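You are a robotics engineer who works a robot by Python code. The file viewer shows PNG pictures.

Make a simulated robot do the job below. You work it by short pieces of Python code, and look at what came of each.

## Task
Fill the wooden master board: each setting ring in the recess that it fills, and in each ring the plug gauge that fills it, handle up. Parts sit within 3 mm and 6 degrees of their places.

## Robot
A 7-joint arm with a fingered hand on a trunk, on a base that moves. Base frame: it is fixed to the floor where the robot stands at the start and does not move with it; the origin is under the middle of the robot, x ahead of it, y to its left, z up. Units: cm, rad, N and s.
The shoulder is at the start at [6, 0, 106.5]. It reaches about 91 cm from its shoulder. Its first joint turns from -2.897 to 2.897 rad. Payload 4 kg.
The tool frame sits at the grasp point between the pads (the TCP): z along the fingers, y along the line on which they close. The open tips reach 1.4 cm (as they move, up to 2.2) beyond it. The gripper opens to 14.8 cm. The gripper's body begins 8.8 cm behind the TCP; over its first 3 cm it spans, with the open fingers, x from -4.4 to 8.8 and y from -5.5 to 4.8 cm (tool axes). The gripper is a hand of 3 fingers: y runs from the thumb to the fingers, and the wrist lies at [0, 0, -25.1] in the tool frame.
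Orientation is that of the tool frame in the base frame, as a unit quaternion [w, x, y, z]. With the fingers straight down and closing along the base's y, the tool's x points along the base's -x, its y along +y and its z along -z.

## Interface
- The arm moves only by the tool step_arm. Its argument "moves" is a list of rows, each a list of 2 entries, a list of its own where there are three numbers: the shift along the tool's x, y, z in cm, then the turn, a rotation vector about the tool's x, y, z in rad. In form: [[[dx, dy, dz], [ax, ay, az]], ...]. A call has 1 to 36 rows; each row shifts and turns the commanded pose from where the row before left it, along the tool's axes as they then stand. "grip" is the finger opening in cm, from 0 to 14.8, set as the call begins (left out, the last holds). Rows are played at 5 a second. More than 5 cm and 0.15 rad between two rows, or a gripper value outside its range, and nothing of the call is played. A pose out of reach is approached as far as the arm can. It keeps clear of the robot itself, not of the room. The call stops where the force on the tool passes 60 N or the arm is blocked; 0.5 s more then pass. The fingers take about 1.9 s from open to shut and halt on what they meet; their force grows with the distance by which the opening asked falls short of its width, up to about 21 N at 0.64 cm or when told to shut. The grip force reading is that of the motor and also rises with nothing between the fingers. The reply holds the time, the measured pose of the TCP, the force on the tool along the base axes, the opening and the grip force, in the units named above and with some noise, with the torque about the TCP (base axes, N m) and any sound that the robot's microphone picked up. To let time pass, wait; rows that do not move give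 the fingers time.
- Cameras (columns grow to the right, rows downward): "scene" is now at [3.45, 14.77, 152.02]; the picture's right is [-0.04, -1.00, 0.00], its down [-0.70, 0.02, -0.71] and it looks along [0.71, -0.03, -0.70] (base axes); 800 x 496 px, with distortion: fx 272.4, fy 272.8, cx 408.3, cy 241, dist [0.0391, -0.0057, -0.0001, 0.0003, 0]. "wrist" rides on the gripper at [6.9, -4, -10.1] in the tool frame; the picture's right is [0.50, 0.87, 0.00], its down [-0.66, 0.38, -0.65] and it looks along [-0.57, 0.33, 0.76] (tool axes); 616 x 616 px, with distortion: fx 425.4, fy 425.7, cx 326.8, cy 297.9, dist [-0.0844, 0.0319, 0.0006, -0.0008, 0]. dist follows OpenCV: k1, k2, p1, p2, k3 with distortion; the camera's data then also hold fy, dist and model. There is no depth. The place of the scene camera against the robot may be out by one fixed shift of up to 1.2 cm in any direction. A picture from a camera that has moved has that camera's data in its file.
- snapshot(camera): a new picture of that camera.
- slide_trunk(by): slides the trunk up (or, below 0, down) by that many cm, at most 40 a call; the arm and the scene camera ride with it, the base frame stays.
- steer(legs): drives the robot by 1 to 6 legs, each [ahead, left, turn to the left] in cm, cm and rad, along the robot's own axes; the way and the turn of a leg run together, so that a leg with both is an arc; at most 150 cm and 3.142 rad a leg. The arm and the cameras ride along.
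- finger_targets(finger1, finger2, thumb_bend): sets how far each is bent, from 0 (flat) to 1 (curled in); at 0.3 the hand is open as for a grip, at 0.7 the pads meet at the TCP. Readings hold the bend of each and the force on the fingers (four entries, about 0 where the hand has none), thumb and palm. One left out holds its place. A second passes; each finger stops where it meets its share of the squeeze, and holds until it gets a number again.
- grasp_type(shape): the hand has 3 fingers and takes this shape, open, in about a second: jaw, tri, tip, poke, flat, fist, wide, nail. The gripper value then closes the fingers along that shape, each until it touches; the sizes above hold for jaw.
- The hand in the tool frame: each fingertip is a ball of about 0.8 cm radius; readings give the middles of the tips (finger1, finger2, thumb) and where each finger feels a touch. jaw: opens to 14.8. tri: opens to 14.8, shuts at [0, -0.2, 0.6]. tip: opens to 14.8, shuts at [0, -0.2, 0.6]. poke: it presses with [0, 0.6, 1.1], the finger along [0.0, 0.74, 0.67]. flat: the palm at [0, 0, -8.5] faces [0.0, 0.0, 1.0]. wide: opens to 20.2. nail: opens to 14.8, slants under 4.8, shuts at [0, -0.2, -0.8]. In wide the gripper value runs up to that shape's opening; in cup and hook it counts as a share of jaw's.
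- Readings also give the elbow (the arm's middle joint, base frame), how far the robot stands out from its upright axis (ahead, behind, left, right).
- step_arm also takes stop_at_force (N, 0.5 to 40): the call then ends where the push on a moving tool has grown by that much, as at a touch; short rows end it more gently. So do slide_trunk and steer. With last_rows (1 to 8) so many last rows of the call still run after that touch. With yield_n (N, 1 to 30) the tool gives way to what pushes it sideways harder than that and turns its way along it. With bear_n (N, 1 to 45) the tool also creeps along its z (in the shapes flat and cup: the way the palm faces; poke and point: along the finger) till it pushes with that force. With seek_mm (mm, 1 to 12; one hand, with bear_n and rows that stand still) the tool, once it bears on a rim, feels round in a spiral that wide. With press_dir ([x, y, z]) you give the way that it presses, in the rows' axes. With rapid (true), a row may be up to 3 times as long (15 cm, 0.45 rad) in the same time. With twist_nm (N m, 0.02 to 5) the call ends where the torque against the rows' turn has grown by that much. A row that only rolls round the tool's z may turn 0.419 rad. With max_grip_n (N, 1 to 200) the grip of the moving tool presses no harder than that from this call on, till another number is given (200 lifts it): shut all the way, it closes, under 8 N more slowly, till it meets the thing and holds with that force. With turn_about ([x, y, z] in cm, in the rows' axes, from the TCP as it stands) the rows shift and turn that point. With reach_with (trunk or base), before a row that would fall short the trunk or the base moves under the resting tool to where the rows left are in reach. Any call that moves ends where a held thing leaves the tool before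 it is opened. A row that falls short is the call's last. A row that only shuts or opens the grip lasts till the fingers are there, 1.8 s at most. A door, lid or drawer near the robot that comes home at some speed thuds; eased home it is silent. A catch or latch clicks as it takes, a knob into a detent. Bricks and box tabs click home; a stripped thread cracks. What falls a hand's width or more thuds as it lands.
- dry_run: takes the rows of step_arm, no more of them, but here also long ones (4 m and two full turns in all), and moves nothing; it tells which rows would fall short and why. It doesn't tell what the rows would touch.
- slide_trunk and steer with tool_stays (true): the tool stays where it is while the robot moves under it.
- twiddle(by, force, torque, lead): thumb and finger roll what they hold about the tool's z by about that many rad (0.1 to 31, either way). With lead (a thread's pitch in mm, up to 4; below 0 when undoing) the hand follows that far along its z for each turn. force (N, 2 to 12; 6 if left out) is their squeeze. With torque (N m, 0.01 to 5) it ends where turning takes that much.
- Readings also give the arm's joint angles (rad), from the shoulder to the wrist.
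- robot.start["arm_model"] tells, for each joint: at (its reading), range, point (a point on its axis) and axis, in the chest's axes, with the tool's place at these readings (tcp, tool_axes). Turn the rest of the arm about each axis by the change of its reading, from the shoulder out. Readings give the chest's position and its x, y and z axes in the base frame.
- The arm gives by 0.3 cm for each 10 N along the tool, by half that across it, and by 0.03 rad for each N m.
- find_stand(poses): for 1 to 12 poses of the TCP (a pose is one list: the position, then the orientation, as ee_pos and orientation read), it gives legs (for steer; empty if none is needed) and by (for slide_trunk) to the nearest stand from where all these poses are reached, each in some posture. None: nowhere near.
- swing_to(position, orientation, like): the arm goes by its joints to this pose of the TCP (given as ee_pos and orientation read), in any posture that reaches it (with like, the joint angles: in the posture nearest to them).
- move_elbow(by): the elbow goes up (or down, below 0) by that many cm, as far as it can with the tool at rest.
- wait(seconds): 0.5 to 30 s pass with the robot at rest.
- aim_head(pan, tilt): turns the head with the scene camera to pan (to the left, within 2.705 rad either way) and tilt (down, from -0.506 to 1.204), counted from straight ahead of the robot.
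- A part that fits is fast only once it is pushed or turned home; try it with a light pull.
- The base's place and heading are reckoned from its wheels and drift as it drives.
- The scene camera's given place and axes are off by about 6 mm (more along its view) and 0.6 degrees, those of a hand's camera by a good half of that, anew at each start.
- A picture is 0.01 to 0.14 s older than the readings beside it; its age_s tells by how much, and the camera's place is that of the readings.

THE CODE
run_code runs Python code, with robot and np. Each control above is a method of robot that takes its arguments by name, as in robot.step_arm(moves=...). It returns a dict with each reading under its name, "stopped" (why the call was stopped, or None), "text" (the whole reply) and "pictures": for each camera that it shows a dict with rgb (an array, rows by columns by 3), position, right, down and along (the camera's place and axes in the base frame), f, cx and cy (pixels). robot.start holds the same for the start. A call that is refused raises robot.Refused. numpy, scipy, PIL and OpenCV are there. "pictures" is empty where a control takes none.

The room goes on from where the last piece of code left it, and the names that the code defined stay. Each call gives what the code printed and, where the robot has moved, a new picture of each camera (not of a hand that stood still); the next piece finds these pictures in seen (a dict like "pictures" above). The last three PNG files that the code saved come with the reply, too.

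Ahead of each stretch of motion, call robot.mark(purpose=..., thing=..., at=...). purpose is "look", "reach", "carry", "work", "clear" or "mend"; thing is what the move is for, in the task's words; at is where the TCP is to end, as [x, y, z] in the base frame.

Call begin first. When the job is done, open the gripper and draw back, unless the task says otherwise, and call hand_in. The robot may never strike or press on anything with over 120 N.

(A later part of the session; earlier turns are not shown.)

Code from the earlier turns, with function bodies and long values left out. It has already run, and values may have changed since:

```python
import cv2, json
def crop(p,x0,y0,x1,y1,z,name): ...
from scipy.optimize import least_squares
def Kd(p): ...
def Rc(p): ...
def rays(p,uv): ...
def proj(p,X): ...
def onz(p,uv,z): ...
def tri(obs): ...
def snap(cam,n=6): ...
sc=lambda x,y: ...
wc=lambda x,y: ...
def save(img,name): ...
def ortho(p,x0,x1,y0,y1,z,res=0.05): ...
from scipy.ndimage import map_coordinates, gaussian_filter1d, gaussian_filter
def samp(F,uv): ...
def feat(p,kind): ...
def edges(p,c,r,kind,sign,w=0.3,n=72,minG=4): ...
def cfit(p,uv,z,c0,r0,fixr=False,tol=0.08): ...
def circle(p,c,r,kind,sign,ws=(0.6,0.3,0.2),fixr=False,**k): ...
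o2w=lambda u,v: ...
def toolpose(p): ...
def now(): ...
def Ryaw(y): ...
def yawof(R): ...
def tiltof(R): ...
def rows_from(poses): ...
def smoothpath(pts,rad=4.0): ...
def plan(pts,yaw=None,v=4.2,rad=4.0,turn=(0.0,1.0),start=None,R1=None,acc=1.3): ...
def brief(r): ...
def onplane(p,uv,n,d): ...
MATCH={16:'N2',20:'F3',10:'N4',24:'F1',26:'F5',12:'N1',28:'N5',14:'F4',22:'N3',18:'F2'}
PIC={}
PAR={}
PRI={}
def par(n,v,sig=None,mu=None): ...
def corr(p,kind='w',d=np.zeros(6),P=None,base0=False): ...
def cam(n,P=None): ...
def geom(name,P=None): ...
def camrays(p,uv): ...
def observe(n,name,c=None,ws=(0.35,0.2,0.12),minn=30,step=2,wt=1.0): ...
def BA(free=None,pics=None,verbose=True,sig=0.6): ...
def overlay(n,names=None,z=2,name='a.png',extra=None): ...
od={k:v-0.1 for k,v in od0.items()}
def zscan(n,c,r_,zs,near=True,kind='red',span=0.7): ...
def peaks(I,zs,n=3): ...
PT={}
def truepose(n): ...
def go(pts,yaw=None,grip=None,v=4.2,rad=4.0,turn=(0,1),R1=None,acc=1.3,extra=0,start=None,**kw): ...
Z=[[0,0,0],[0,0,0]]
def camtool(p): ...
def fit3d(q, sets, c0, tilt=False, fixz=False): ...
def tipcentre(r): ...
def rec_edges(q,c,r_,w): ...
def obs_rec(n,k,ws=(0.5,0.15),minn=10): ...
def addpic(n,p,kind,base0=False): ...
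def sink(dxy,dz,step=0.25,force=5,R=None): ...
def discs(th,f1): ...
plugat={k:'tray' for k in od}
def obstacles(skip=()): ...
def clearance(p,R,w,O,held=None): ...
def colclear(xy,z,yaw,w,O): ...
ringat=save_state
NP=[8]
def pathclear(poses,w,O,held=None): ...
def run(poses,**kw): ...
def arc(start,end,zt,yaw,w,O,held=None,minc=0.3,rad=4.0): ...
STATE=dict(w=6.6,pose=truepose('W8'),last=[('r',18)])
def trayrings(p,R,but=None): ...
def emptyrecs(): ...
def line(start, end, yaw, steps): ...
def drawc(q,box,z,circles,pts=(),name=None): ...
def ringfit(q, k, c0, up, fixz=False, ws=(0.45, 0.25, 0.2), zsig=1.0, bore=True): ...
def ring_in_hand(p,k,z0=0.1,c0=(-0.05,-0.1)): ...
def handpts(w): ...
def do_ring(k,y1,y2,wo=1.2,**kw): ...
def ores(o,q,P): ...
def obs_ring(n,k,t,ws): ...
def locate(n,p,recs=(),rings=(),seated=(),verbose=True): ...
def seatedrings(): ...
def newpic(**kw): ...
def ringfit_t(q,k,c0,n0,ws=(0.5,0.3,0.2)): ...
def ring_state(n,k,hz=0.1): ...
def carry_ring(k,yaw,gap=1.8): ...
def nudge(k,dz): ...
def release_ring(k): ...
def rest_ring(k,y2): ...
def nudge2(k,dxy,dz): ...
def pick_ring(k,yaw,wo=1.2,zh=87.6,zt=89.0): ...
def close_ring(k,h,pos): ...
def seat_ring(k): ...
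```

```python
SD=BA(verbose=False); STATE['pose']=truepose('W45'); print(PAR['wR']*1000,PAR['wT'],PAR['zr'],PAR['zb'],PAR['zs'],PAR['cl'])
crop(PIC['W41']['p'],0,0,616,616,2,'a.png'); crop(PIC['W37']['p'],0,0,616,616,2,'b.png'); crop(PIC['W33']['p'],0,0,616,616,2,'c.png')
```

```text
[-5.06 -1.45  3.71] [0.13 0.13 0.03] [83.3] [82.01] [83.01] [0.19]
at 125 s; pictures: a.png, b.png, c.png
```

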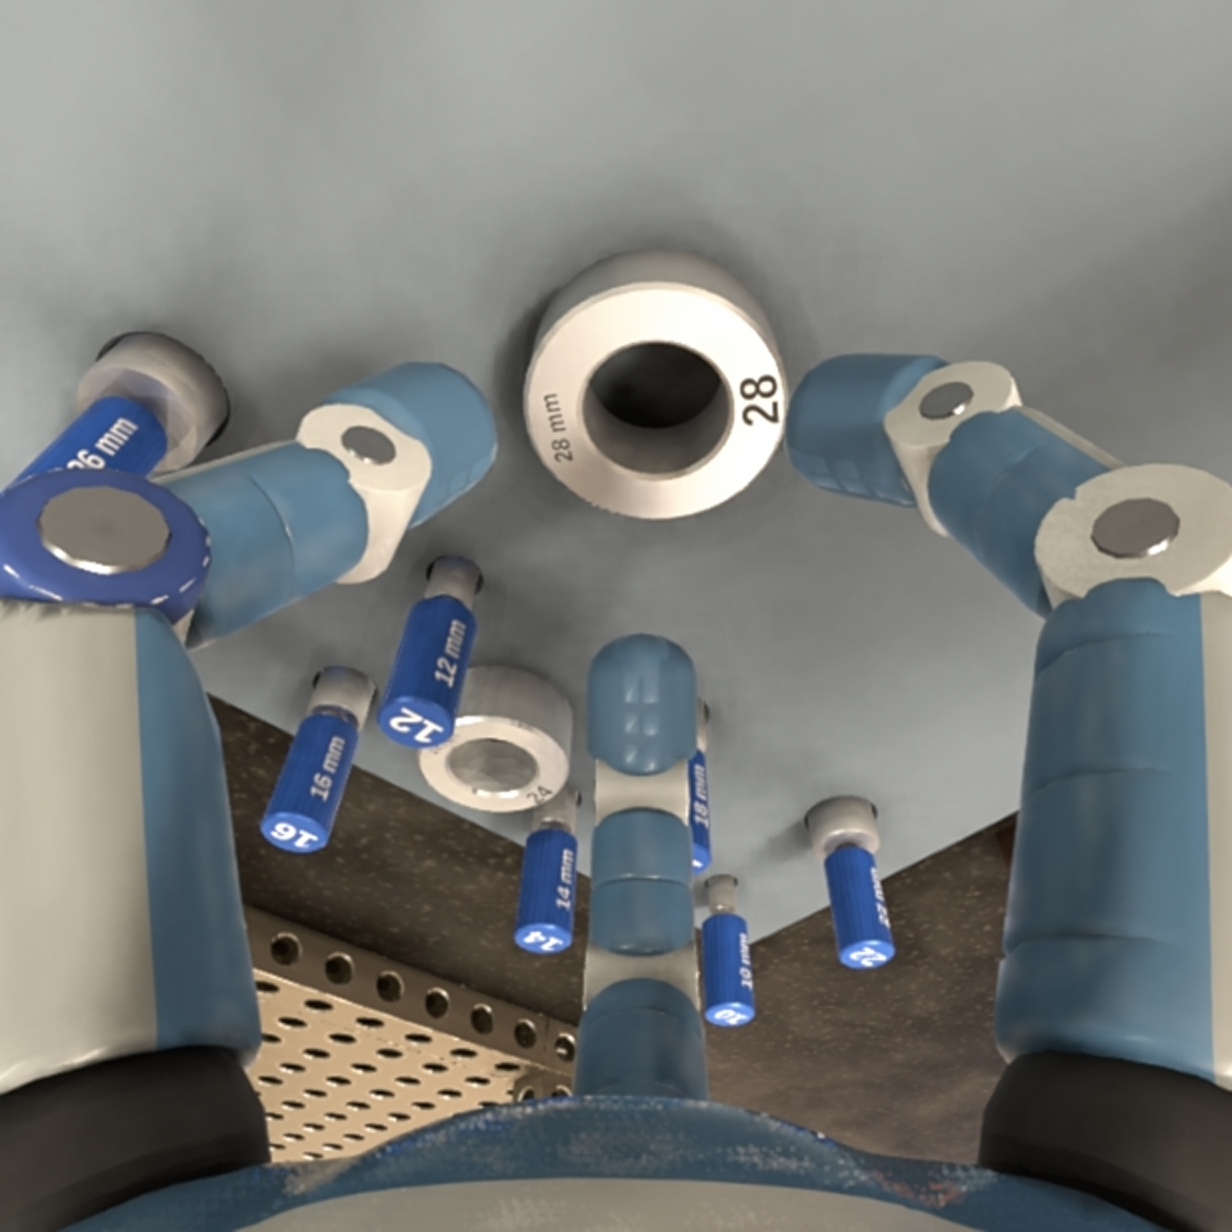

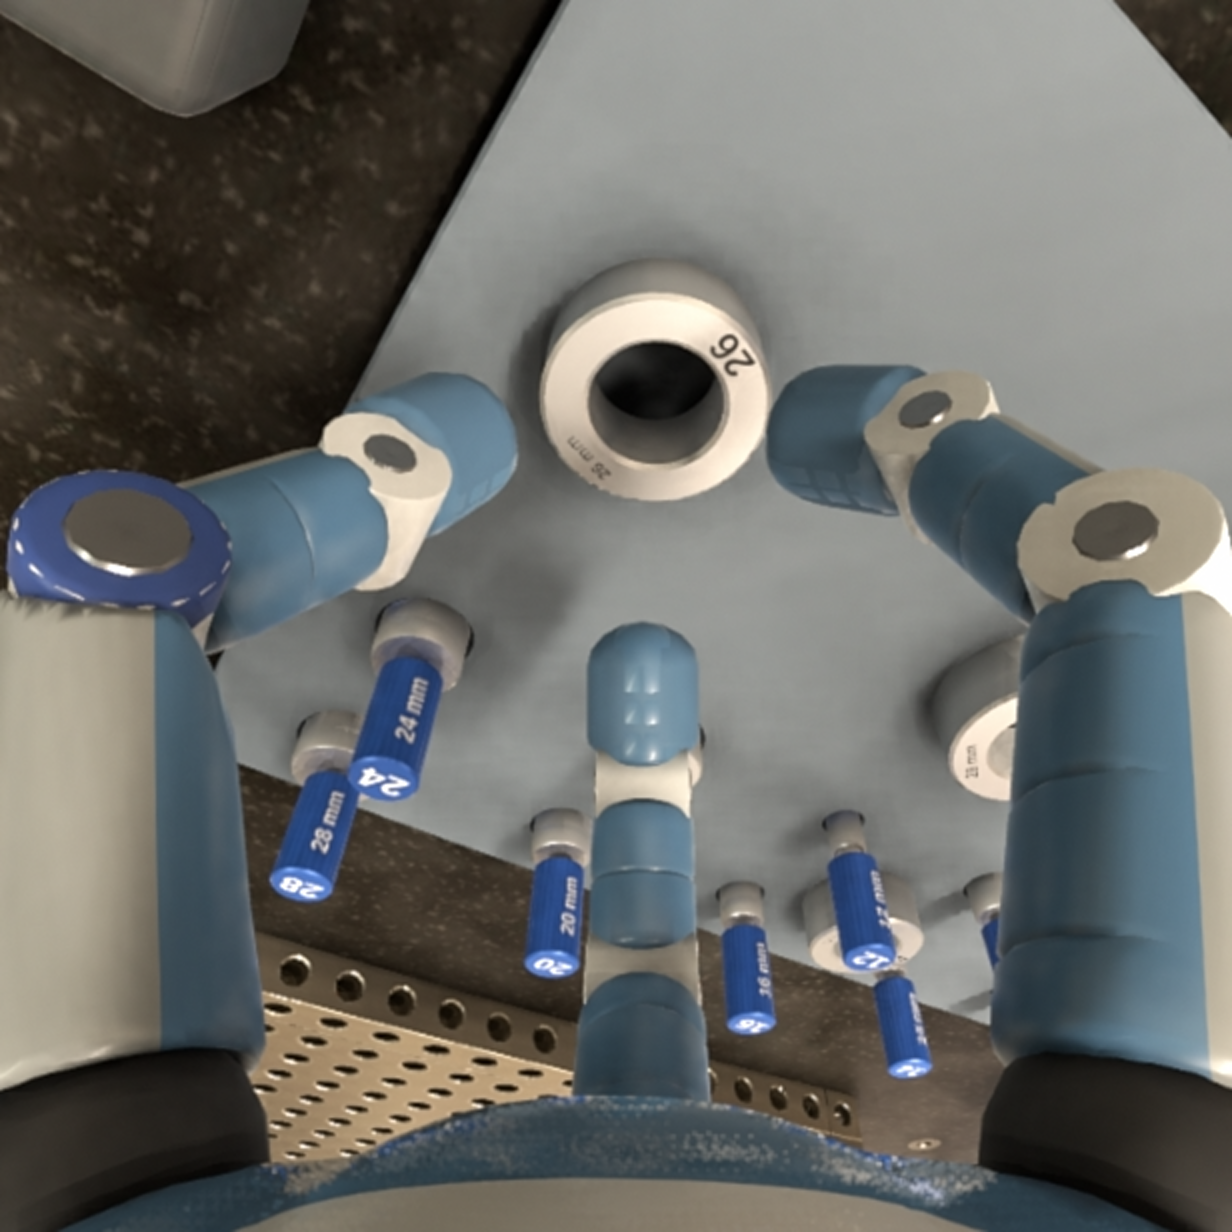

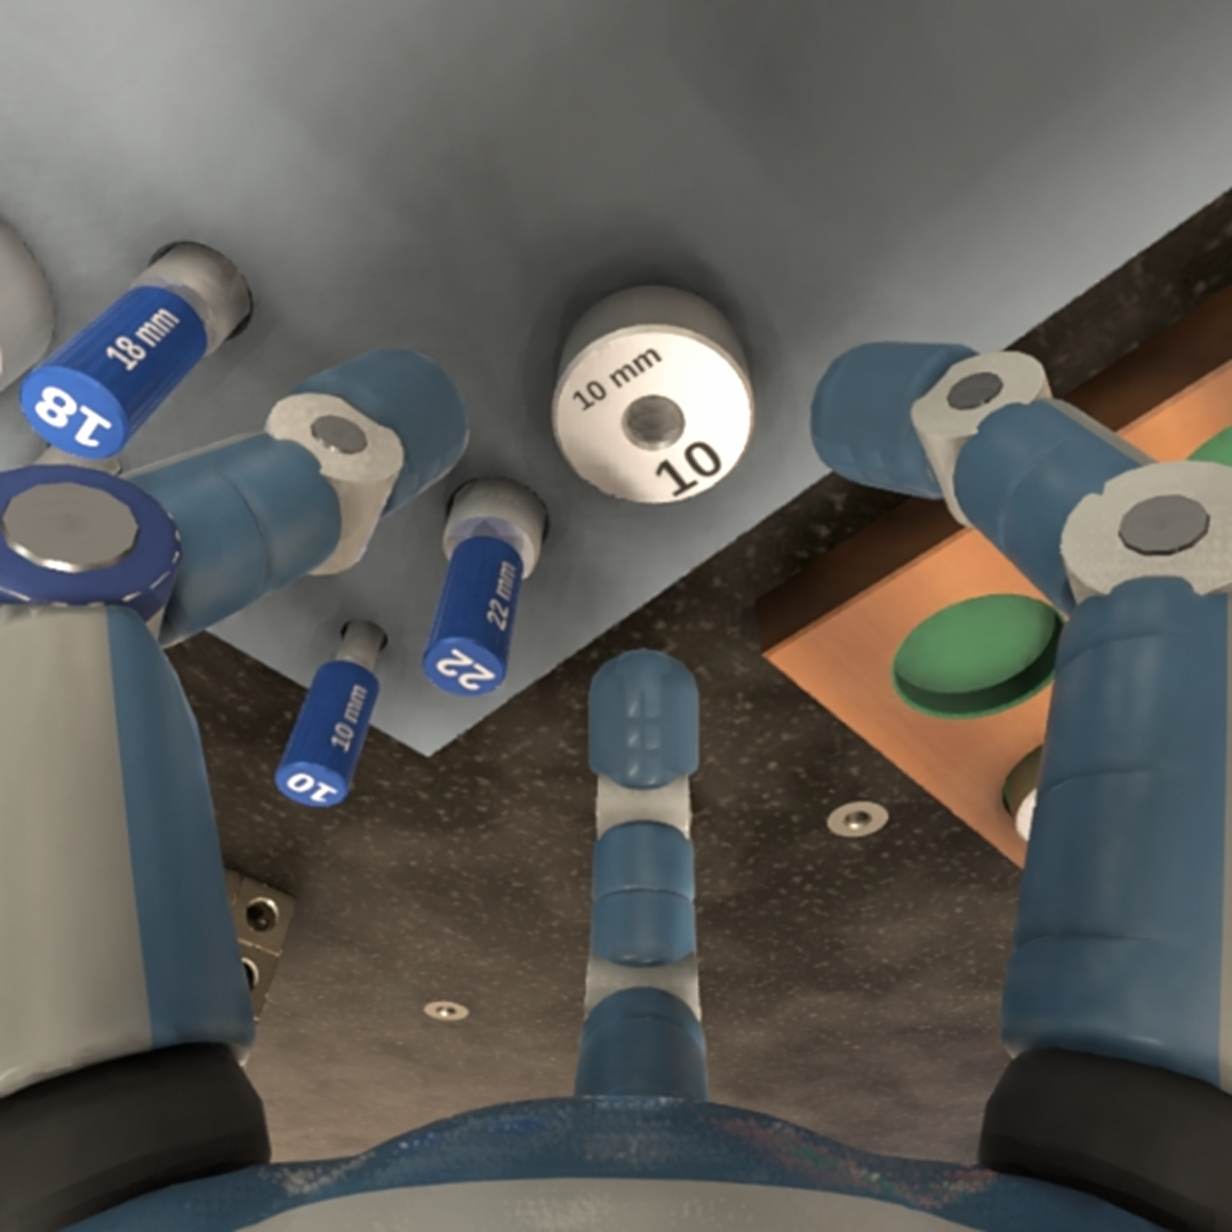

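```python
from scipy.spatial import ConvexHull
TH=np.linspace(0,2*np.pi,48,endpoint=False)
def axframe(t):
    n=np.array([t[0],t[1],1.]); n/=np.linalg.norm(n); a=np.cross([0,1,0],n); a/=np.linalg.norm(a); return np.c_[a,np.cross(n,a),n]
def solid(top,t,prof):
    B=axframe(t); return np.vstack([np.c_[r_*np.cos(TH),r_*np.sin(TH),np.full(48,-d)] for d,r_ in prof])@B.T+top
def hullsamples(uv,step=3.0):
    H=uv[ConvexHull(uv).vertices]; H2=np.vstack([H,H[:1]]); seg=np.diff(H2,axis=0); L=np.linalg.norm(seg,axis=1); s=np.r_[0,np.cumsum(L)]
    ss=np.arange(0,s[-1],step); i=np.searchsorted(s,ss,side='right')-1
    P=H2[i]+seg[i]*((ss-s[i])/L[i])[:,None]; N=np.c_[seg[i,1],-seg[i,0]]/L[i][:,None]
    N*=np.sign(np.sum((P-H.mean(0))*N,axis=1))[:,None]; return P,N
def isblue(im,uv):
    A=np.stack([samp(im[...,i],uv) for i in range(3)],-1); return (A[...,2]>1.45*A[...,1])&(A[...,2]>1.9*A[...,0]),A
def blue_edges(q,X,w):
    im=np.asarray(q['rgb'],np.float32); F=(im[...,2]-im[...,1])
    P,N=hullsamples(proj(q,X)); s=np.arange(-w,w+0.01,0.25); U=P[:,None]+N[:,None]*s[None,:,None]
    g=-gaussian_filter1d(samp(F,U),2.4,order=1,axis=1,mode='nearest')*4; j=np.argmax(g,axis=1); i=np.arange(len(P)); jj=np.clip(j,1,len(s)-2)
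    d=0.5*(g[i,jj-1]-g[i,jj+1])/(g[i,jj-1]-2*g[i,jj]+g[i,jj+1]-1e-9); E=P+N*(s[jj]+0.25*np.clip(d,-1,1))[:,None]
    fi=samp(F,E-N*2.2); fo=samp(F,E+N*2.2)
    ok=(j==jj)&(g[i,jj]>7)&(fi>38)&(fo<0.6*fi)&(E.min(1)>3)&(E.max(1)<612)
    return E[ok],N[ok]
def supres(q,X,E,N): return np.sum(E*N,axis=1)-(N@proj(q,X).T).max(1)
HP=dict(r=0.75,L=3.2,ch=0.08)
def hprof(H=None):
    H=H or HP; return [(0,H['r']-H['ch']),(H['ch'],H['r']),(H['L']-H['ch'],H['r']),(H['L'],H['r']-H['ch'])]
views={'W41':[12,16,14,10,22],'W37':[24,28,20,16,12,14],'W33':[18,22,10],'W2':[12,14,10,22,16],'W1':[26,20,12,16,18,14,22,10],'W0':[24,28,26,20,12,18,22,14,16],'W23':[26,24,20,28,12,16],'W9':[18,12,14,16,22,10]}
CV={n:cam(n) for n in views}; ks=list(range(10,30,2))
x=np.r_[np.concatenate([PT[k][:2] for k in ks]),86.2,0.75,3.2]
def mod(x,k): i=ks.index(k); return solid(np.r_[x[2*i:2*i+2],x[20]],[0,0],hprof(dict(r=x[21],L=x[22],ch=0.08)))
for w in (9,5,3,2):
    D=[(n,k,*blue_edges(CV[n],mod(x,k),w)) for n in views for k in views[n] if (np.r_[PT[k]]-CV[n]['position'])@CV[n]['along']>4]; D=[d for d in D if len(d[2])>8]
    f=lambda x:np.concatenate([supres(CV[n],mod(x,k),E,N) for n,k,E,N in D])
    s_=least_squares(f,x,loss='cauchy',f_scale=0.6); x=s_.x
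print(x[20:],np.median(np.abs(s_.fun)))
for i,k in enumerate(ks): PT[k]=np.r_[x[2*i:2*i+2],x[20]]; print(k,PT[k],[(n,len(E),round(float(np.median(np.abs(supres(CV[n],mod(x,k),E,N)))),2)) for n,kk,E,N in D if kk==k])
HP.update(r=x[21],L=x[22]); ZP=x[20]
def drawpts(q,box,z,sets,name):
    x0,y0,x1,y1=box; im=cv2.resize(np.clip(q['rgb'][y0:y1,x0:x1],0,255).astype(np.uint8),None,fx=z,fy=z,interpolation=cv2.INTER_CUBIC)
    for U,col in sets:
        for u in U:
            if np.all(np.abs(u)<3000): cv2.circle(im,(int(round((u[0]-x0+.5)*z-.5)),int(round((u[1]-y0+.5)*z-.5))),1,col,-1)
    save(im,name)
q=CV['W33']; drawpts(q,(0,110,290,410),4,[(hullsamples(proj(q,mod(x,k)))[0],(255,255,0)) for k in (18,22,10)]+[(proj(q,solid(PT[k],[0,0],[(ZP-81.4,k/20),(ZP-82.6,k/20)])),(255,0,0)) for k in (18,22,10)],'a.png')
```

```text
[86.26  0.79  3.26] 0.19033100949445725
10 [76.04 12.15 86.26] [('W41', 39, 0.11), ('W33', 40, 1.08), ('W2', 35, 0.19), ('W1', 21, 0.21), ('W9', 46, 0.18)]
12 [71.85 -3.52 86.26] [('W41', 49, 0.18), ('W37', 41, 0.49), ('W2', 50, 0.15), ('W1', 30, 0.27), ('W0', 22, 0.13), ('W9', 42, 0.21)]
14 [76.7   4.55 86.26] [('W41', 45, 0.18), ('W37', 39, 0.62), ('W2', 45, 0.11), ('W1', 27, 0.26), ('W0', 23, 0.26), ('W9', 54, 0.22)]
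16 [77.34 -3.04 86.26] [('W41', 61, 0.19), ('W37', 36, 0.42), ('W2', 41, 0.19), ('W1', 29, 0.31), ('W0', 22, 0.22), ('W23', 43, 0.09)]
18 [71.2   4.07 86.26] [('W33', 25, 1.08), ('W1', 26, 0.17), ('W0', 23, 0.18), ('W9', 40, 0.12)]
20 [ 77.98 -10.61  86.26] [('W37', 51, 0.16), ('W1', 31, 0.27), ('W0', 24, 0.32), ('W23', 32, 0.11)]
22 [70.54 11.68 86.26] [('W41', 48, 0.16), ('W33', 34, 0.94), ('W2', 38, 0.1), ('W1', 24, 0.17), ('W0', 16, 0.3), ('W9', 22, 0.14)]
24 [ 73.15 -18.67  86.26] [('W37', 61, 0.12), ('W0', 25, 0.21), ('W23', 37, 0.06)]
26 [ 72.49 -11.1   86.26] [('W1', 32, 0.19), ('W0', 25, 0.21), ('W23', 68, 0.12)]
28 [ 78.62 -18.18  86.26] [('W37', 55, 0.22), ('W0', 24, 0.34)]
at 125 s; pictures: a.png
```

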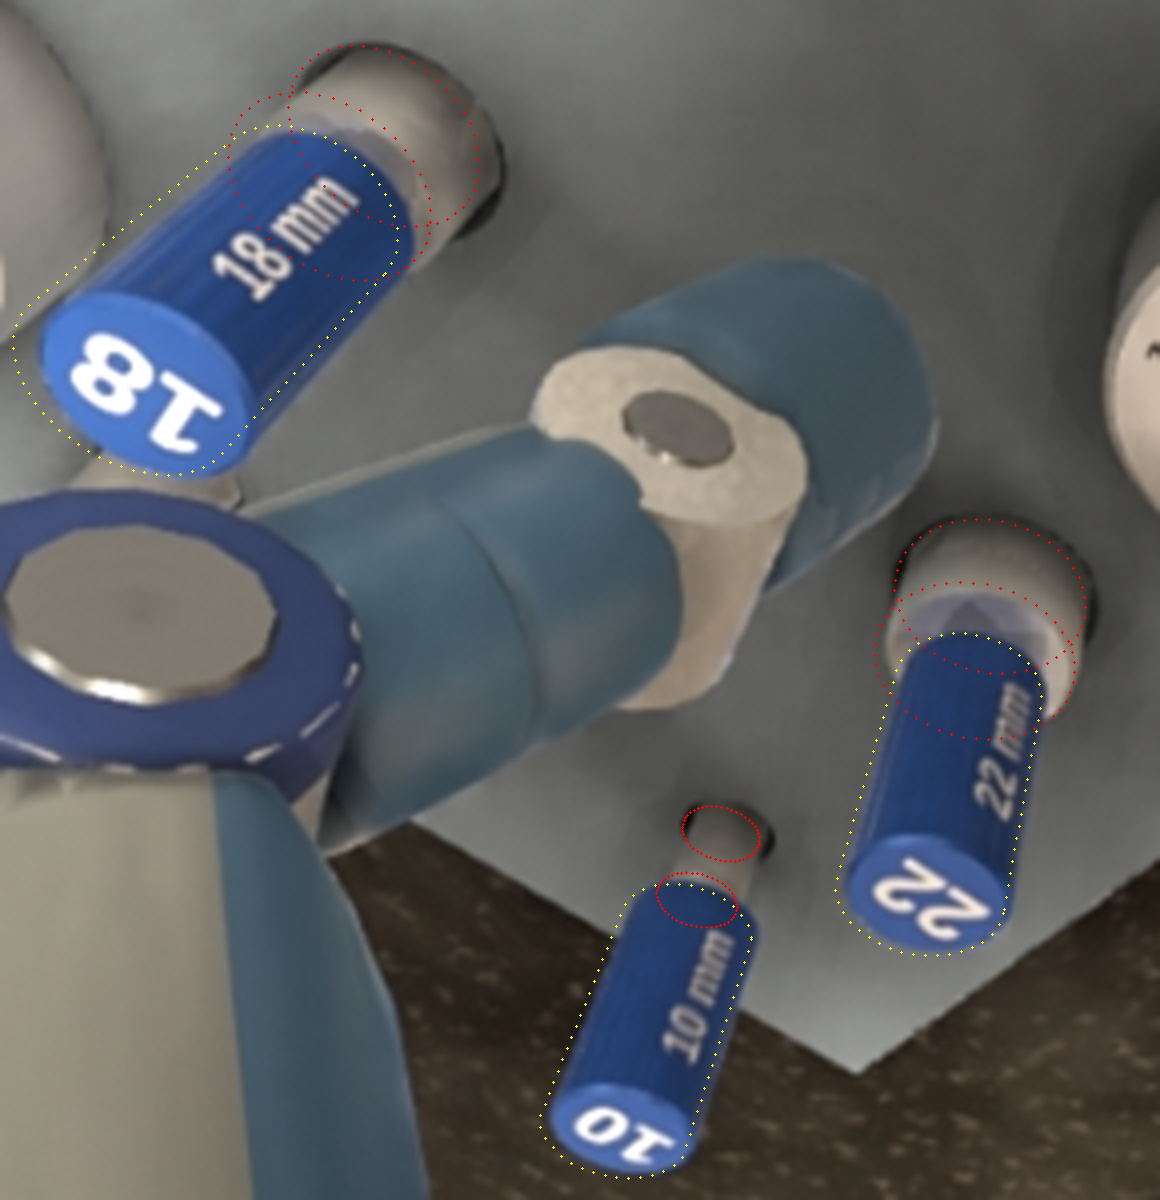

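```python
HP.update(r=0.8,L=3.25)
def locate_plugs(verbose=True):
    NP[0]+=1; n='W%d'%NP[0]; W=snap('wrist',3); addpic(n,W,'w'); d=np.zeros(6); sg=PRI['d'+n][1]
    q=corr(W); K=[k for k in od if plugat[k]=='tray' and (PT[k]-q['position'])@q['along']>4 and np.all(np.abs(proj(q,PT[k])[0]-308)<340)]
    M={k:solid(PT[k],[0,0],hprof()) for k in K}
    for w in (12,6,3,2):
        q=corr(W,'w',d); D=[(k,*blue_edges(q,M[k],w)) for k in K]; D=[x for x in D if len(x[1])>8]
        def f(d):
            q=corr(W,'w',d); e=np.concatenate([supres(q,M[k],E,N) for k,E,N in D]); return np.r_[np.sign(e)*np.sqrt(np.log1p((e/0.7)**2))*0.7/0.8,d/sg]
        s_=least_squares(f,d,x_scale=sg); d=s_.x
    PAR['d'+n]=d; p,R=truepose(n); q=cam(n)
    print(' ',n,'true',p,'yaw %.1f'%np.degrees(yawof(R)),'tilt',np.round(tiltof(R)*1000,1),[(k,len(E),round(float(np.median(np.abs(supres(q,M[k],E,N)))),2)) for k,E,N in D])
    return n,W,p,R,{k:(len(E),float(np.median(np.abs(supres(q,M[k],E,N))))) for k,E,N in D}
ZG=ZP-0.7
def pick_plug(k,yaw,wo=2.9):
    yaw=np.radians(yaw); xy=PT[k][:2]
    c=colclear(xy,ZG,yaw,wo,obstacles([('p',k)])); print('pick clearance',c); assert c[0]>0.3
    robot.mark(purpose="reach",thing="plug gauge %d"%k,at=[*xy.round(1),round(ZG,1)])
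    poses=arc(STATE['pose'],np.r_[xy,89.3],90.5,yaw,STATE['w'],obstacles(STATE['last']),minc=0.6)
    run(poses)
    n,W,p,R,Q=locate_plugs(); STATE.update(pose=(p,R),last=[],n=n)
    assert Q[k][0]>25 and Q[k][1]<0.6
    tgt=np.r_[xy-(Ryaw(yaw)@[-0.05,-0.06,0])[:2],ZG]
    run(plan([tgt],yaw,v=2.0,start=(p,R)),grip=wo)
    n,W,p,R,Q=locate_plugs(); h=R.T@(PT[k]-p); print('  handle top in hand',h); STATE.update(pose=(p,R),n=n,ht0=h)
    assert np.hypot(*h[:2])<0.4 and abs(h[2]+0.7)<0.4
    r=robot.step_arm(moves=[Z,Z],grip=0.2); brief(r); print('  ',r['finger forces'],r.get('touch'),r['fingertips'])
    assert abs(r['grip_width']-1.35)<0.35 and r['grasp_force']>8
    plugat[k]='hand'; STATE.update(w=1.6)
pick_plug(14,10)
WG=snap('wrist',3); crop(PIC[STATE['n']]['p'],200,130,440,370,5,'a.png'); crop(WG,200,130,440,370,5,'b.png')
```

```text
pick clearance (0.74, 'r24')
  path rows 11 top 90.5 clear (2.1, 'p18')
t 127.5 stop None | tcp [76.59  4.5  89.34] ee [76.6, 4.48, 89.17] yaw 0.174 tilt [ 7.9 -1.8] | F [-1.5, 0.7, 0.9] grip 5.64 0.0
  W46 true [76.64  4.47 89.36] yaw 9.9 tilt [ 6.7 -0.4] [(16, 69, 0.18), (10, 45, 0.16), (14, 35, 0.16), (22, 41, 0.17), (18, 43, 0.35)]
t 128.6 stop None | tcp [76.66  4.72 85.34] ee [76.48, 4.57, 85.32] yaw 0.173 tilt [-0.9  0. ] | F [-0.6, 0.1, -0.7] grip 2.75 0.1
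  W47 true [76.68  4.67 85.36] yaw 9.8 tilt [-3.2 -0.5] [(16, 91, 0.16), (10, 9, 0.24), (14, 32, 0.19), (22, 20, 0.11), (18, 56, 0.24)]
  handle top in hand [ 0.01 -0.12 -0.9 ]
t 130.5 stop None | tcp [76.66  4.72 85.33] ee [76.47, 4.57, 85.32] yaw 0.173 tilt [-1.  -0.1] | F [-0.4, 0.2, -0.3] grip 1.13 14.5
   [13.4, 12.1, 0.0, 0.0, 13.6, 0.0] [[0.69, 0.41, 0.6], [-0.68, 0.43, 0.53], [0.08, -0.91, 0.63]] [[1.04, 0.68, 0.62], [-0.93, 0.54, 0.48], [-0.03, -1.4, 0.63]]
at 131 s; pictures: scene, wrist, a.png, b.png
```

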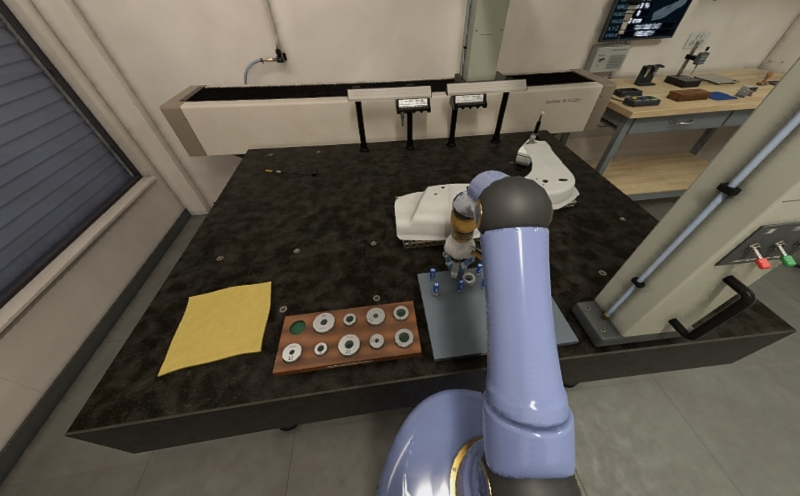

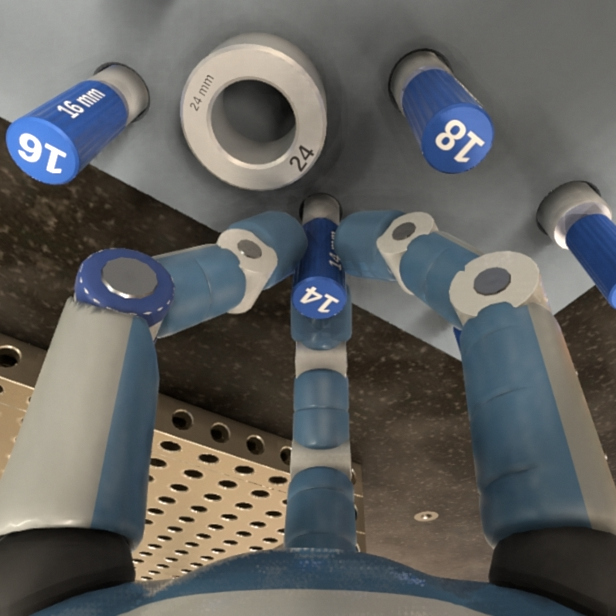

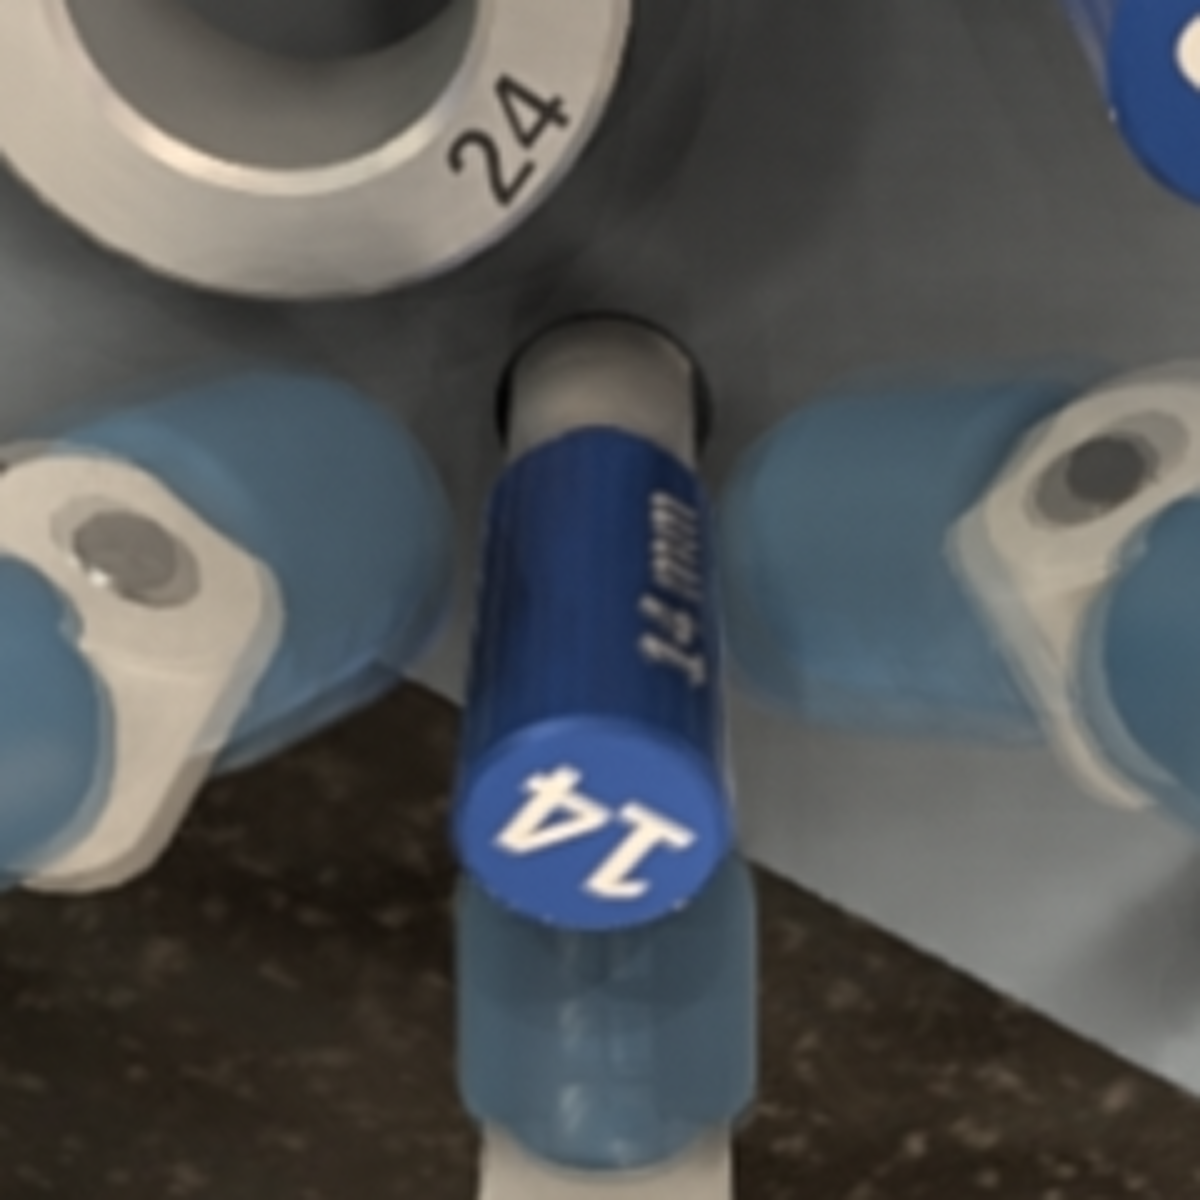

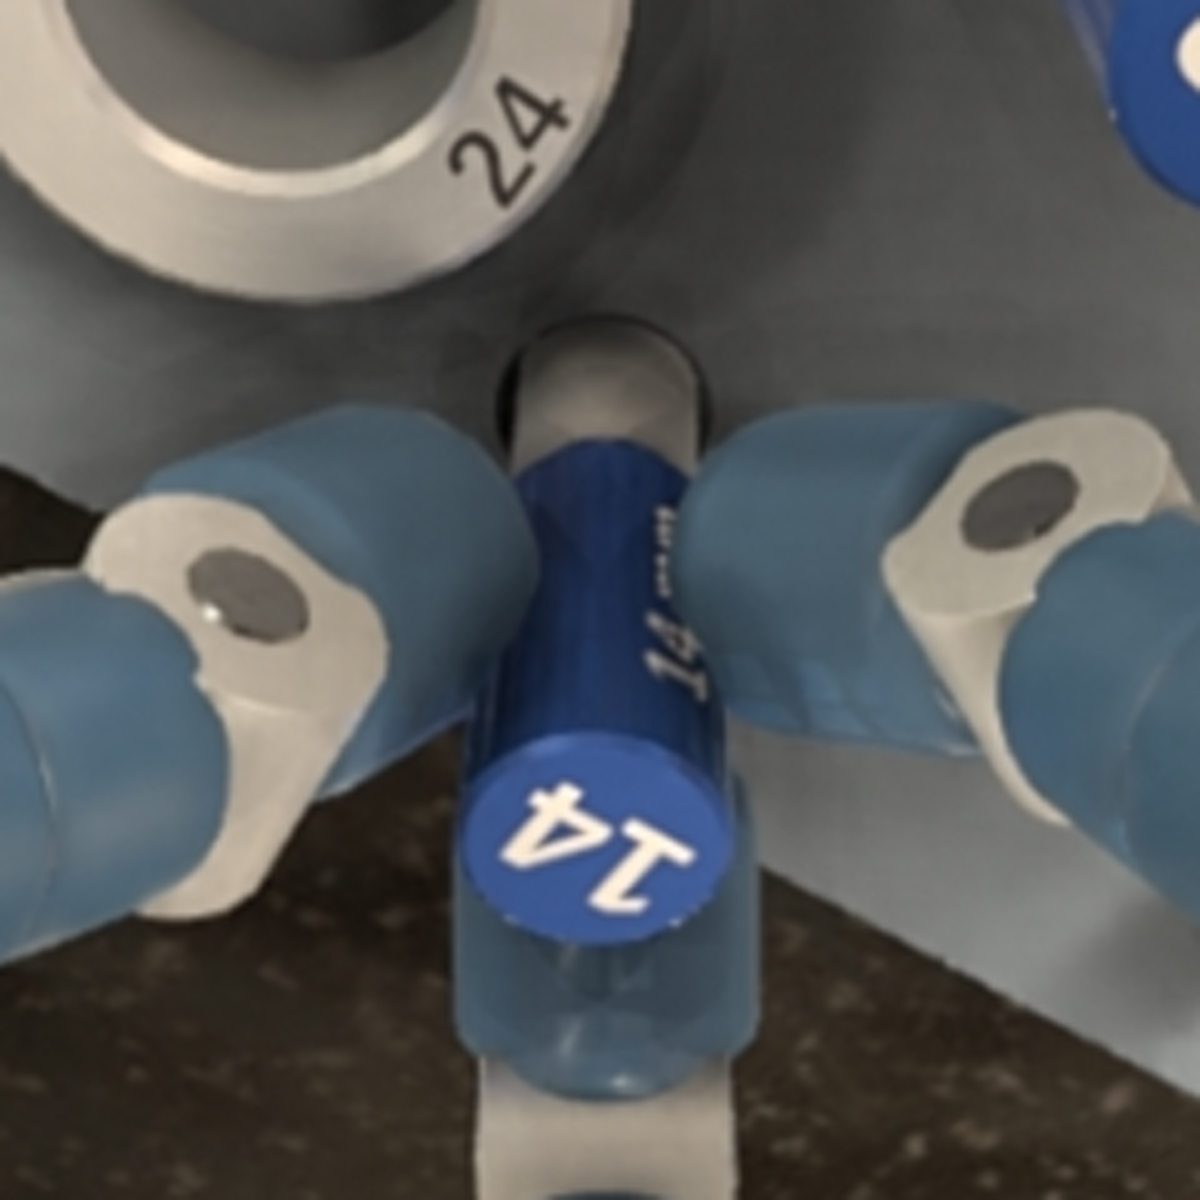

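```python
LP=6.3
def carry_plug(k,yaw,gap=1.3):
    yaw=np.radians(yaw); xy=PAR['s%d'%k]; below=LP+STATE['ht0'][2]
    c=colclear(xy,81.1+below,yaw,2.8,obstacles()); print('place clearance',c); assert c[0]>0.3
    robot.mark(purpose="carry",thing="plug gauge %d"%k,at=[*xy.round(1),round(81.1+below,1)])
    end=np.r_[xy-(Ryaw(yaw)@[-0.05,-0.06,0])[:2]-[0,0.1],83.1+below+gap+0.2]
    O=[o for o in obstacles() if o[4]!='r24' or ringat[24]!='tray']
    poses=arc(STATE['pose'],end,92.5,yaw,1.6,O,held=(max(0.8,k/20),below+0.2),minc=0.7)
    r=run(poses); print('  ',r['finger forces'],r['fingertips'])
    n,W,p,R=newpic(recs=emptyrecs()); STATE.update(pose=(p,R),n=n,yaw=yaw,F0=r['wrist_force'][2],r=r)
carry_plug(14,10)
crop(PIC[STATE['n']]['p'],220,100,420,340,6,'a.png')
```

```text
place clearance (1.9, 'r14')
  path rows 12 top 92.5 clear (0.76, 'p22')
t 133.5 stop None | tcp [62.69 29.56 90.07] ee [62.35, 29.63, 90.08] yaw 0.180 tilt [-5.8 -3.4] | F [-0.2, 0.2, 0.2] grip 1.21 14.7
   [14.4, 12.4, 0.0, 0.1, 15.5, 0.0] [[1.21, 0.54, 0.7], [-0.93, 0.54, 0.48], [-0.03, -1.4, 0.63]]
  W48 true [62.66 29.62 90.03] yaw 10.3 tilt [-5.6 -2.7] rms 0.23 [('recF1', 19), ('so10', 30), ('si10', 24), ('so26', 47), ('si26', 24), ('so14', 33), ('si14', 18), ('so22', 36), ('si22', 24)]
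at 133 s; pictures: scene, wrist, a.png
```

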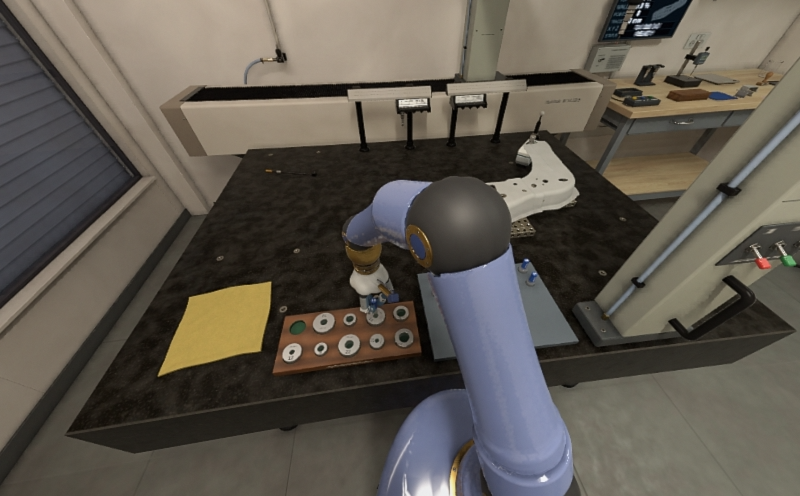

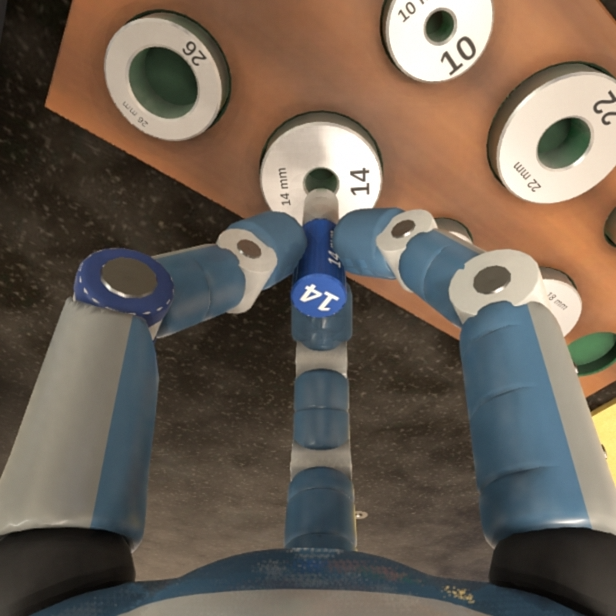

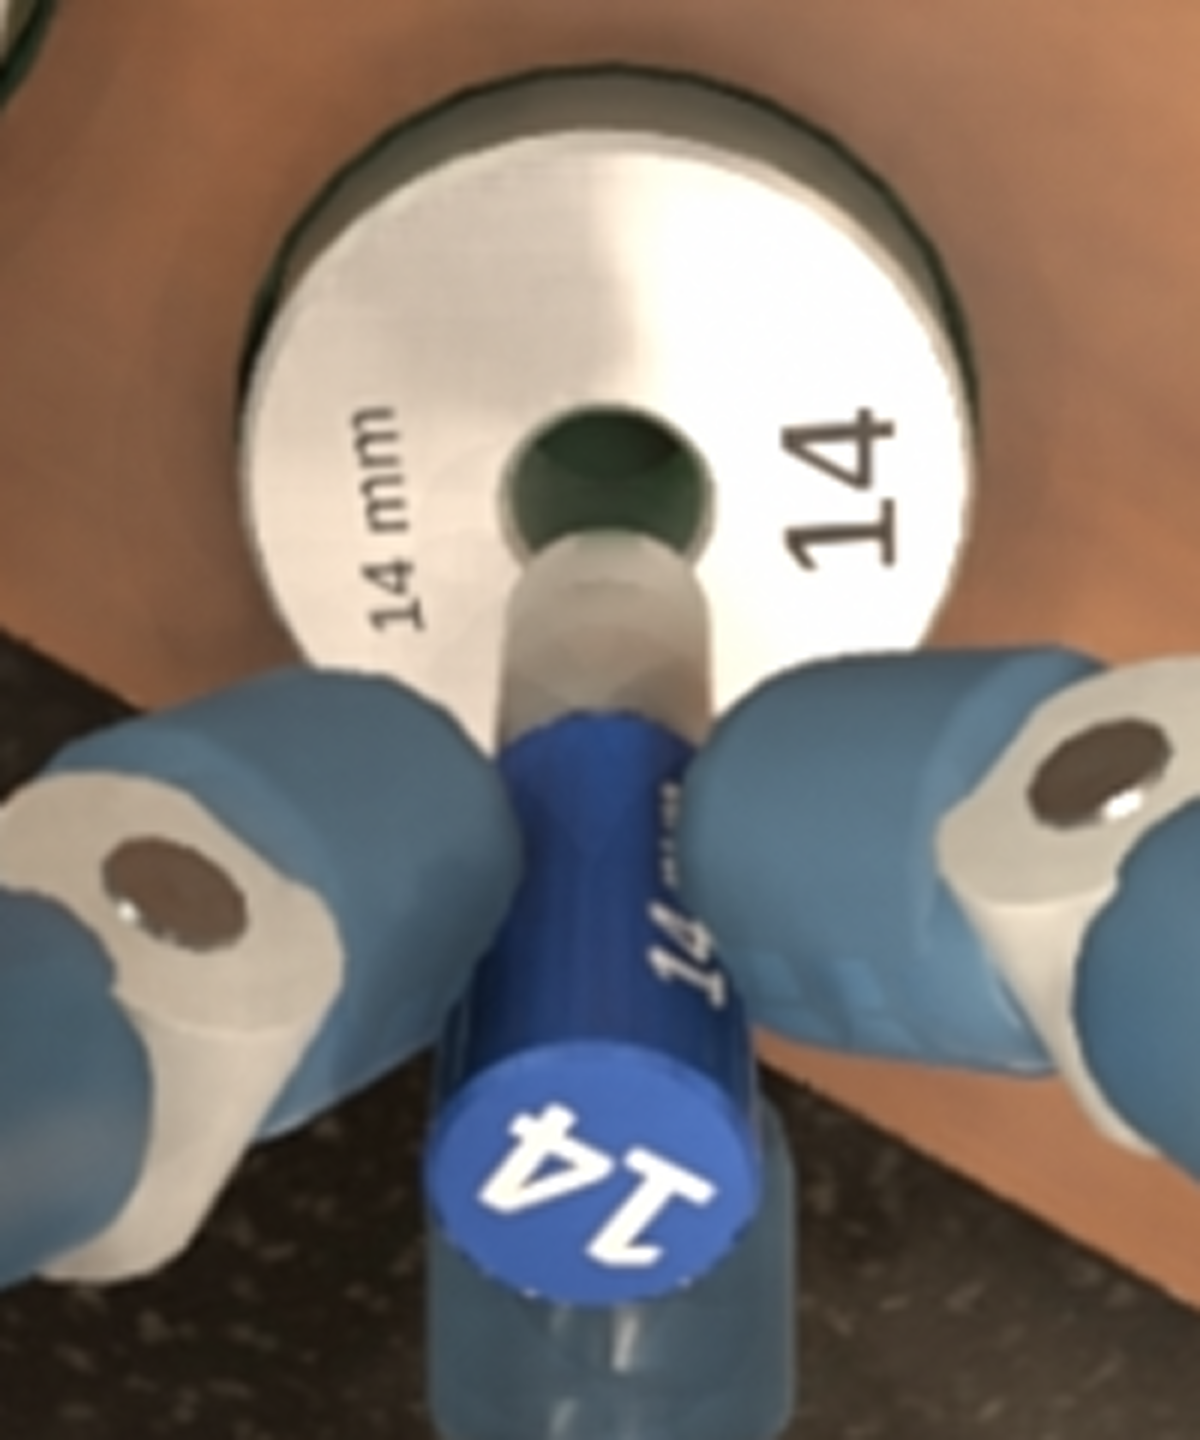

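```python
def col_edges(q,P,N,w,minG=5):
    im=np.asarray(q['rgb'],np.float32); s=np.arange(-w,w+0.01,0.25); U=P[:,None]+N[:,None]*s[None,:,None]
    g=np.sqrt(sum((gaussian_filter1d(samp(im[...,c],U),2.4,order=1,axis=1,mode='nearest')*4)**2 for c in range(3))/3)
    j=np.argmax(g,axis=1); i=np.arange(len(P)); jj=np.clip(j,1,len(s)-2)
    d=0.5*(g[i,jj-1]-g[i,jj+1])/(g[i,jj-1]-2*g[i,jj]+g[i,jj+1]-1e-9); E=P+N*(s[jj]+0.25*np.clip(d,-1,1))[:,None]
    return E,(j==jj)&(g[i,jj]>minG)
def topface_edges(q,top,t,w):
    # near half of the top face's rim: bright face against the darker side
    X=solid(top,t,[(HP['ch'],HP['r'])]); P,N=hullsamples(proj(q,X),2.0); dn=np.diff(proj(q,[top,top-axframe(t)[:,2]]),axis=0)[0]; dn/=np.linalg.norm(dn)
    m=N@dn>0.35; P,N=P[m],N[m]; F=np.asarray(q['rgb'],np.float32)[...,2]
    s=np.arange(-w,w+0.01,0.25); U=P[:,None]+N[:,None]*s[None,:,None]; g=-gaussian_filter1d(samp(F,U),2.4,order=1,axis=1,mode='nearest')*4
    j=np.argmax(g,axis=1); i=np.arange(len(P)); jj=np.clip(j,1,len(s)-2); d=0.5*(g[i,jj-1]-g[i,jj+1])/(g[i,jj-1]-2*g[i,jj]+g[i,jj+1]-1e-9)
    E=P+N*(s[jj]+0.25*np.clip(d,-1,1))[:,None]; ok=(j==jj)&(g[i,jj]>4)&(samp(F-np.asarray(q['rgb'],np.float32)[...,1],E+N*2)>25)
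    return E[ok],N[ok]
# calibrate the handle on upright plugs in the close views
x=np.r_[0.8,3.25,0.08,ZP,np.zeros(6)]; cal=[('W47',14,0),('W47',16,1),('W47',18,2),('W46',14,0),('W46',16,1),('W46',18,2)]
def cm(x,k,i): return np.r_[PT[k][:2]+x[4+2*i:6+2*i],x[3]],dict(r=x[0],L=x[1],ch=x[2])
for w in (3,2):
    D=[]
    for n,k,i in cal:
        top,H=cm(x,k,i); q=cam(n); D.append((q,k,i,blue_edges(q,solid(top,[0,0],hprof(H)),w),topface_edges(q,top,[0,0],w)))
    def f(x):
        o=[]
        for q,k,i,a,b in D:
            top,H=cm(x,k,i); o+=[supres(q,solid(top,[0,0],hprof(H)),*a),supres(q,solid(top,[0,0],[(H['ch'],H['r'])]),*b)]
        return np.concatenate(o)
    s_=least_squares(f,x,loss='cauchy',f_scale=0.4); x=s_.x
print(np.round(x,3).tolist(),np.median(np.abs(s_.fun)),[(len(d[3][0]),len(d[4][0])) for d in D])
HP.update(r=x[0],L=x[1],ch=x[2]); ZP2=x[3]
MP=dict(L=5.9,dr=0.03,top=3.75)
def plugfit(q,k,top0,zsig=0.08,member=True,freeL=False,t0=(0,0),draw=None,ws=(5,3,2),zhide=None):
    v=np.r_[top0,t0,MP['L'],MP['dr']]; z0=top0[2]
    mem=lambda v:solid(v[:3],v[3:5],[(MP['top'],k/20-v[6]),(v[5],k/20-v[6])])
    for it,w in enumerate(ws):
        a=blue_edges(q,solid(v[:3],v[3:5],hprof()),w); b=topface_edges(q,v[:3],v[3:5],w); c=(np.zeros((0,2)),np.zeros((0,2)))
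        if member and it>0:
            P,N=hullsamples(proj(q,mem(v)),1.5); dn=np.diff(proj(q,[v[:3],v[:3]-axframe(v[3:5])[:,2]]),axis=0)[0]; dn/=np.linalg.norm(dn)
            hb=proj(q,solid(v[:3],v[3:5],[(HP['L'],HP['r'])])); lim=(hb@dn).max()
            m=(N@dn>-0.2)&(P@dn>lim+1); P,N=P[m],N[m]; E,ok=col_edges(q,P,N,w+(2 if freeL and it==1 else 0)); c=(E[ok],N[ok])
        def f(v):
            e=[supres(q,solid(v[:3],v[3:5],hprof()),*a),supres(q,solid(v[:3],v[3:5],[(HP['ch'],HP['r'])]),*b),supres(q,mem(v),*c)]
            e=np.concatenate(e); e=np.sign(e)*np.sqrt(np.log1p((e/0.5)**2))*0.5/0.7
            return np.r_[e,(v[2]-z0)/zsig,(v[5]-MP['L'])/(1 if freeL else 0.002),(v[6]-MP['dr'])/(0.1 if freeL else 0.01),v[3:5]/0.1]
        s_=least_squares(f,v,x_scale=[.1,.1,.1,.02,.02,.1,.02]); v=s_.x
    ax=axframe(v[3:5])[:,2]; sd=np.sqrt(np.diag(np.linalg.inv(s_.jac.T@s_.jac)))
    print('  plug top',v[:3],'tilt',np.degrees(v[3:5]),'L %.2f dr %.3f'%(v[5],v[6]),'n',len(a[0]),len(b[0]),len(c[0]),'res %.2f'%np.median(np.abs(s_.fun)*0.7),'sd',np.round(sd,3).tolist() if freeL else '')
    if draw: drawpts(q,(260,130,380,330),7,[(hullsamples(proj(q,solid(v[:3],v[3:5],hprof())),1.5)[0],(255,255,0)),(hullsamples(proj(q,mem(v)),1.5)[0],(0,255,255)),(np.vstack([a[0],b[0],c[0]]),(255,0,0))],draw)
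    return v[:3],v[3:5],v[:3]-ax*v[5],v
top,t,b,v=plugfit(cam('W47'),14,PT[14],member=False)
top,t,b,v=plugfit(corr(WG,'w',PAR['dW47']+np.r_[toolpose(PIC['W47']['p'])[0]-toolpose(WG)[0],0,0,0]),14,PT[14],member=False,zsig=0.15)
p,R=truepose('W48'); top0=p+R@STATE['ht0']; print(top0)
top,t,b,v=plugfit(cam('W48'),14,top0,member=False,zsig=0.15)
top,t,b,v=plugfit(cam('W48'),14,top0,freeL=True,draw='a.png',zsig=0.15,ws=(5,3,2,2)); print(b,PAR['s14'],R.T@(top-p),tipcentre(STATE['r']))
```

```text
[0.802, 4.091, 0.499, 86.652, 0.008, -0.0, 0.015, -0.003, -0.006, 0.013] 0.1709567136971586 [(32, 26), (91, 43), (54, 33), (35, 22), (69, 32), (44, 24)]
  plug top [76.98  4.68 86.3 ] tilt [ 0.43 -4.18] L 5.90 dr 0.030 n 31 30 0 res 0.23 sd 
  plug top [76.88  4.67 86.27] tilt [-2.05 -1.96] L 5.90 dr 0.030 n 6 1 0 res 0.15 sd 
[62.68 29.51 90.93]
  plug top [62.68 29.51 91.35] tilt [-1.15 -0.88] L 5.90 dr 0.030 n 41 24 0 res 0.12 sd 
  plug top [62.67 29.5  91.38] tilt [-0.98 -1.13] L 5.52 dr 0.011 n 42 24 24 res 0.12 sd [0.021, 0.017, 0.032, 0.003, 0.003, 0.052, 0.015]
[62.76 29.61 85.86] [62.88 29.69] [ 0.02 -0.13 -1.35] [ 0.14 -0.14  1.27]
at 133 s; pictures: a.png
```

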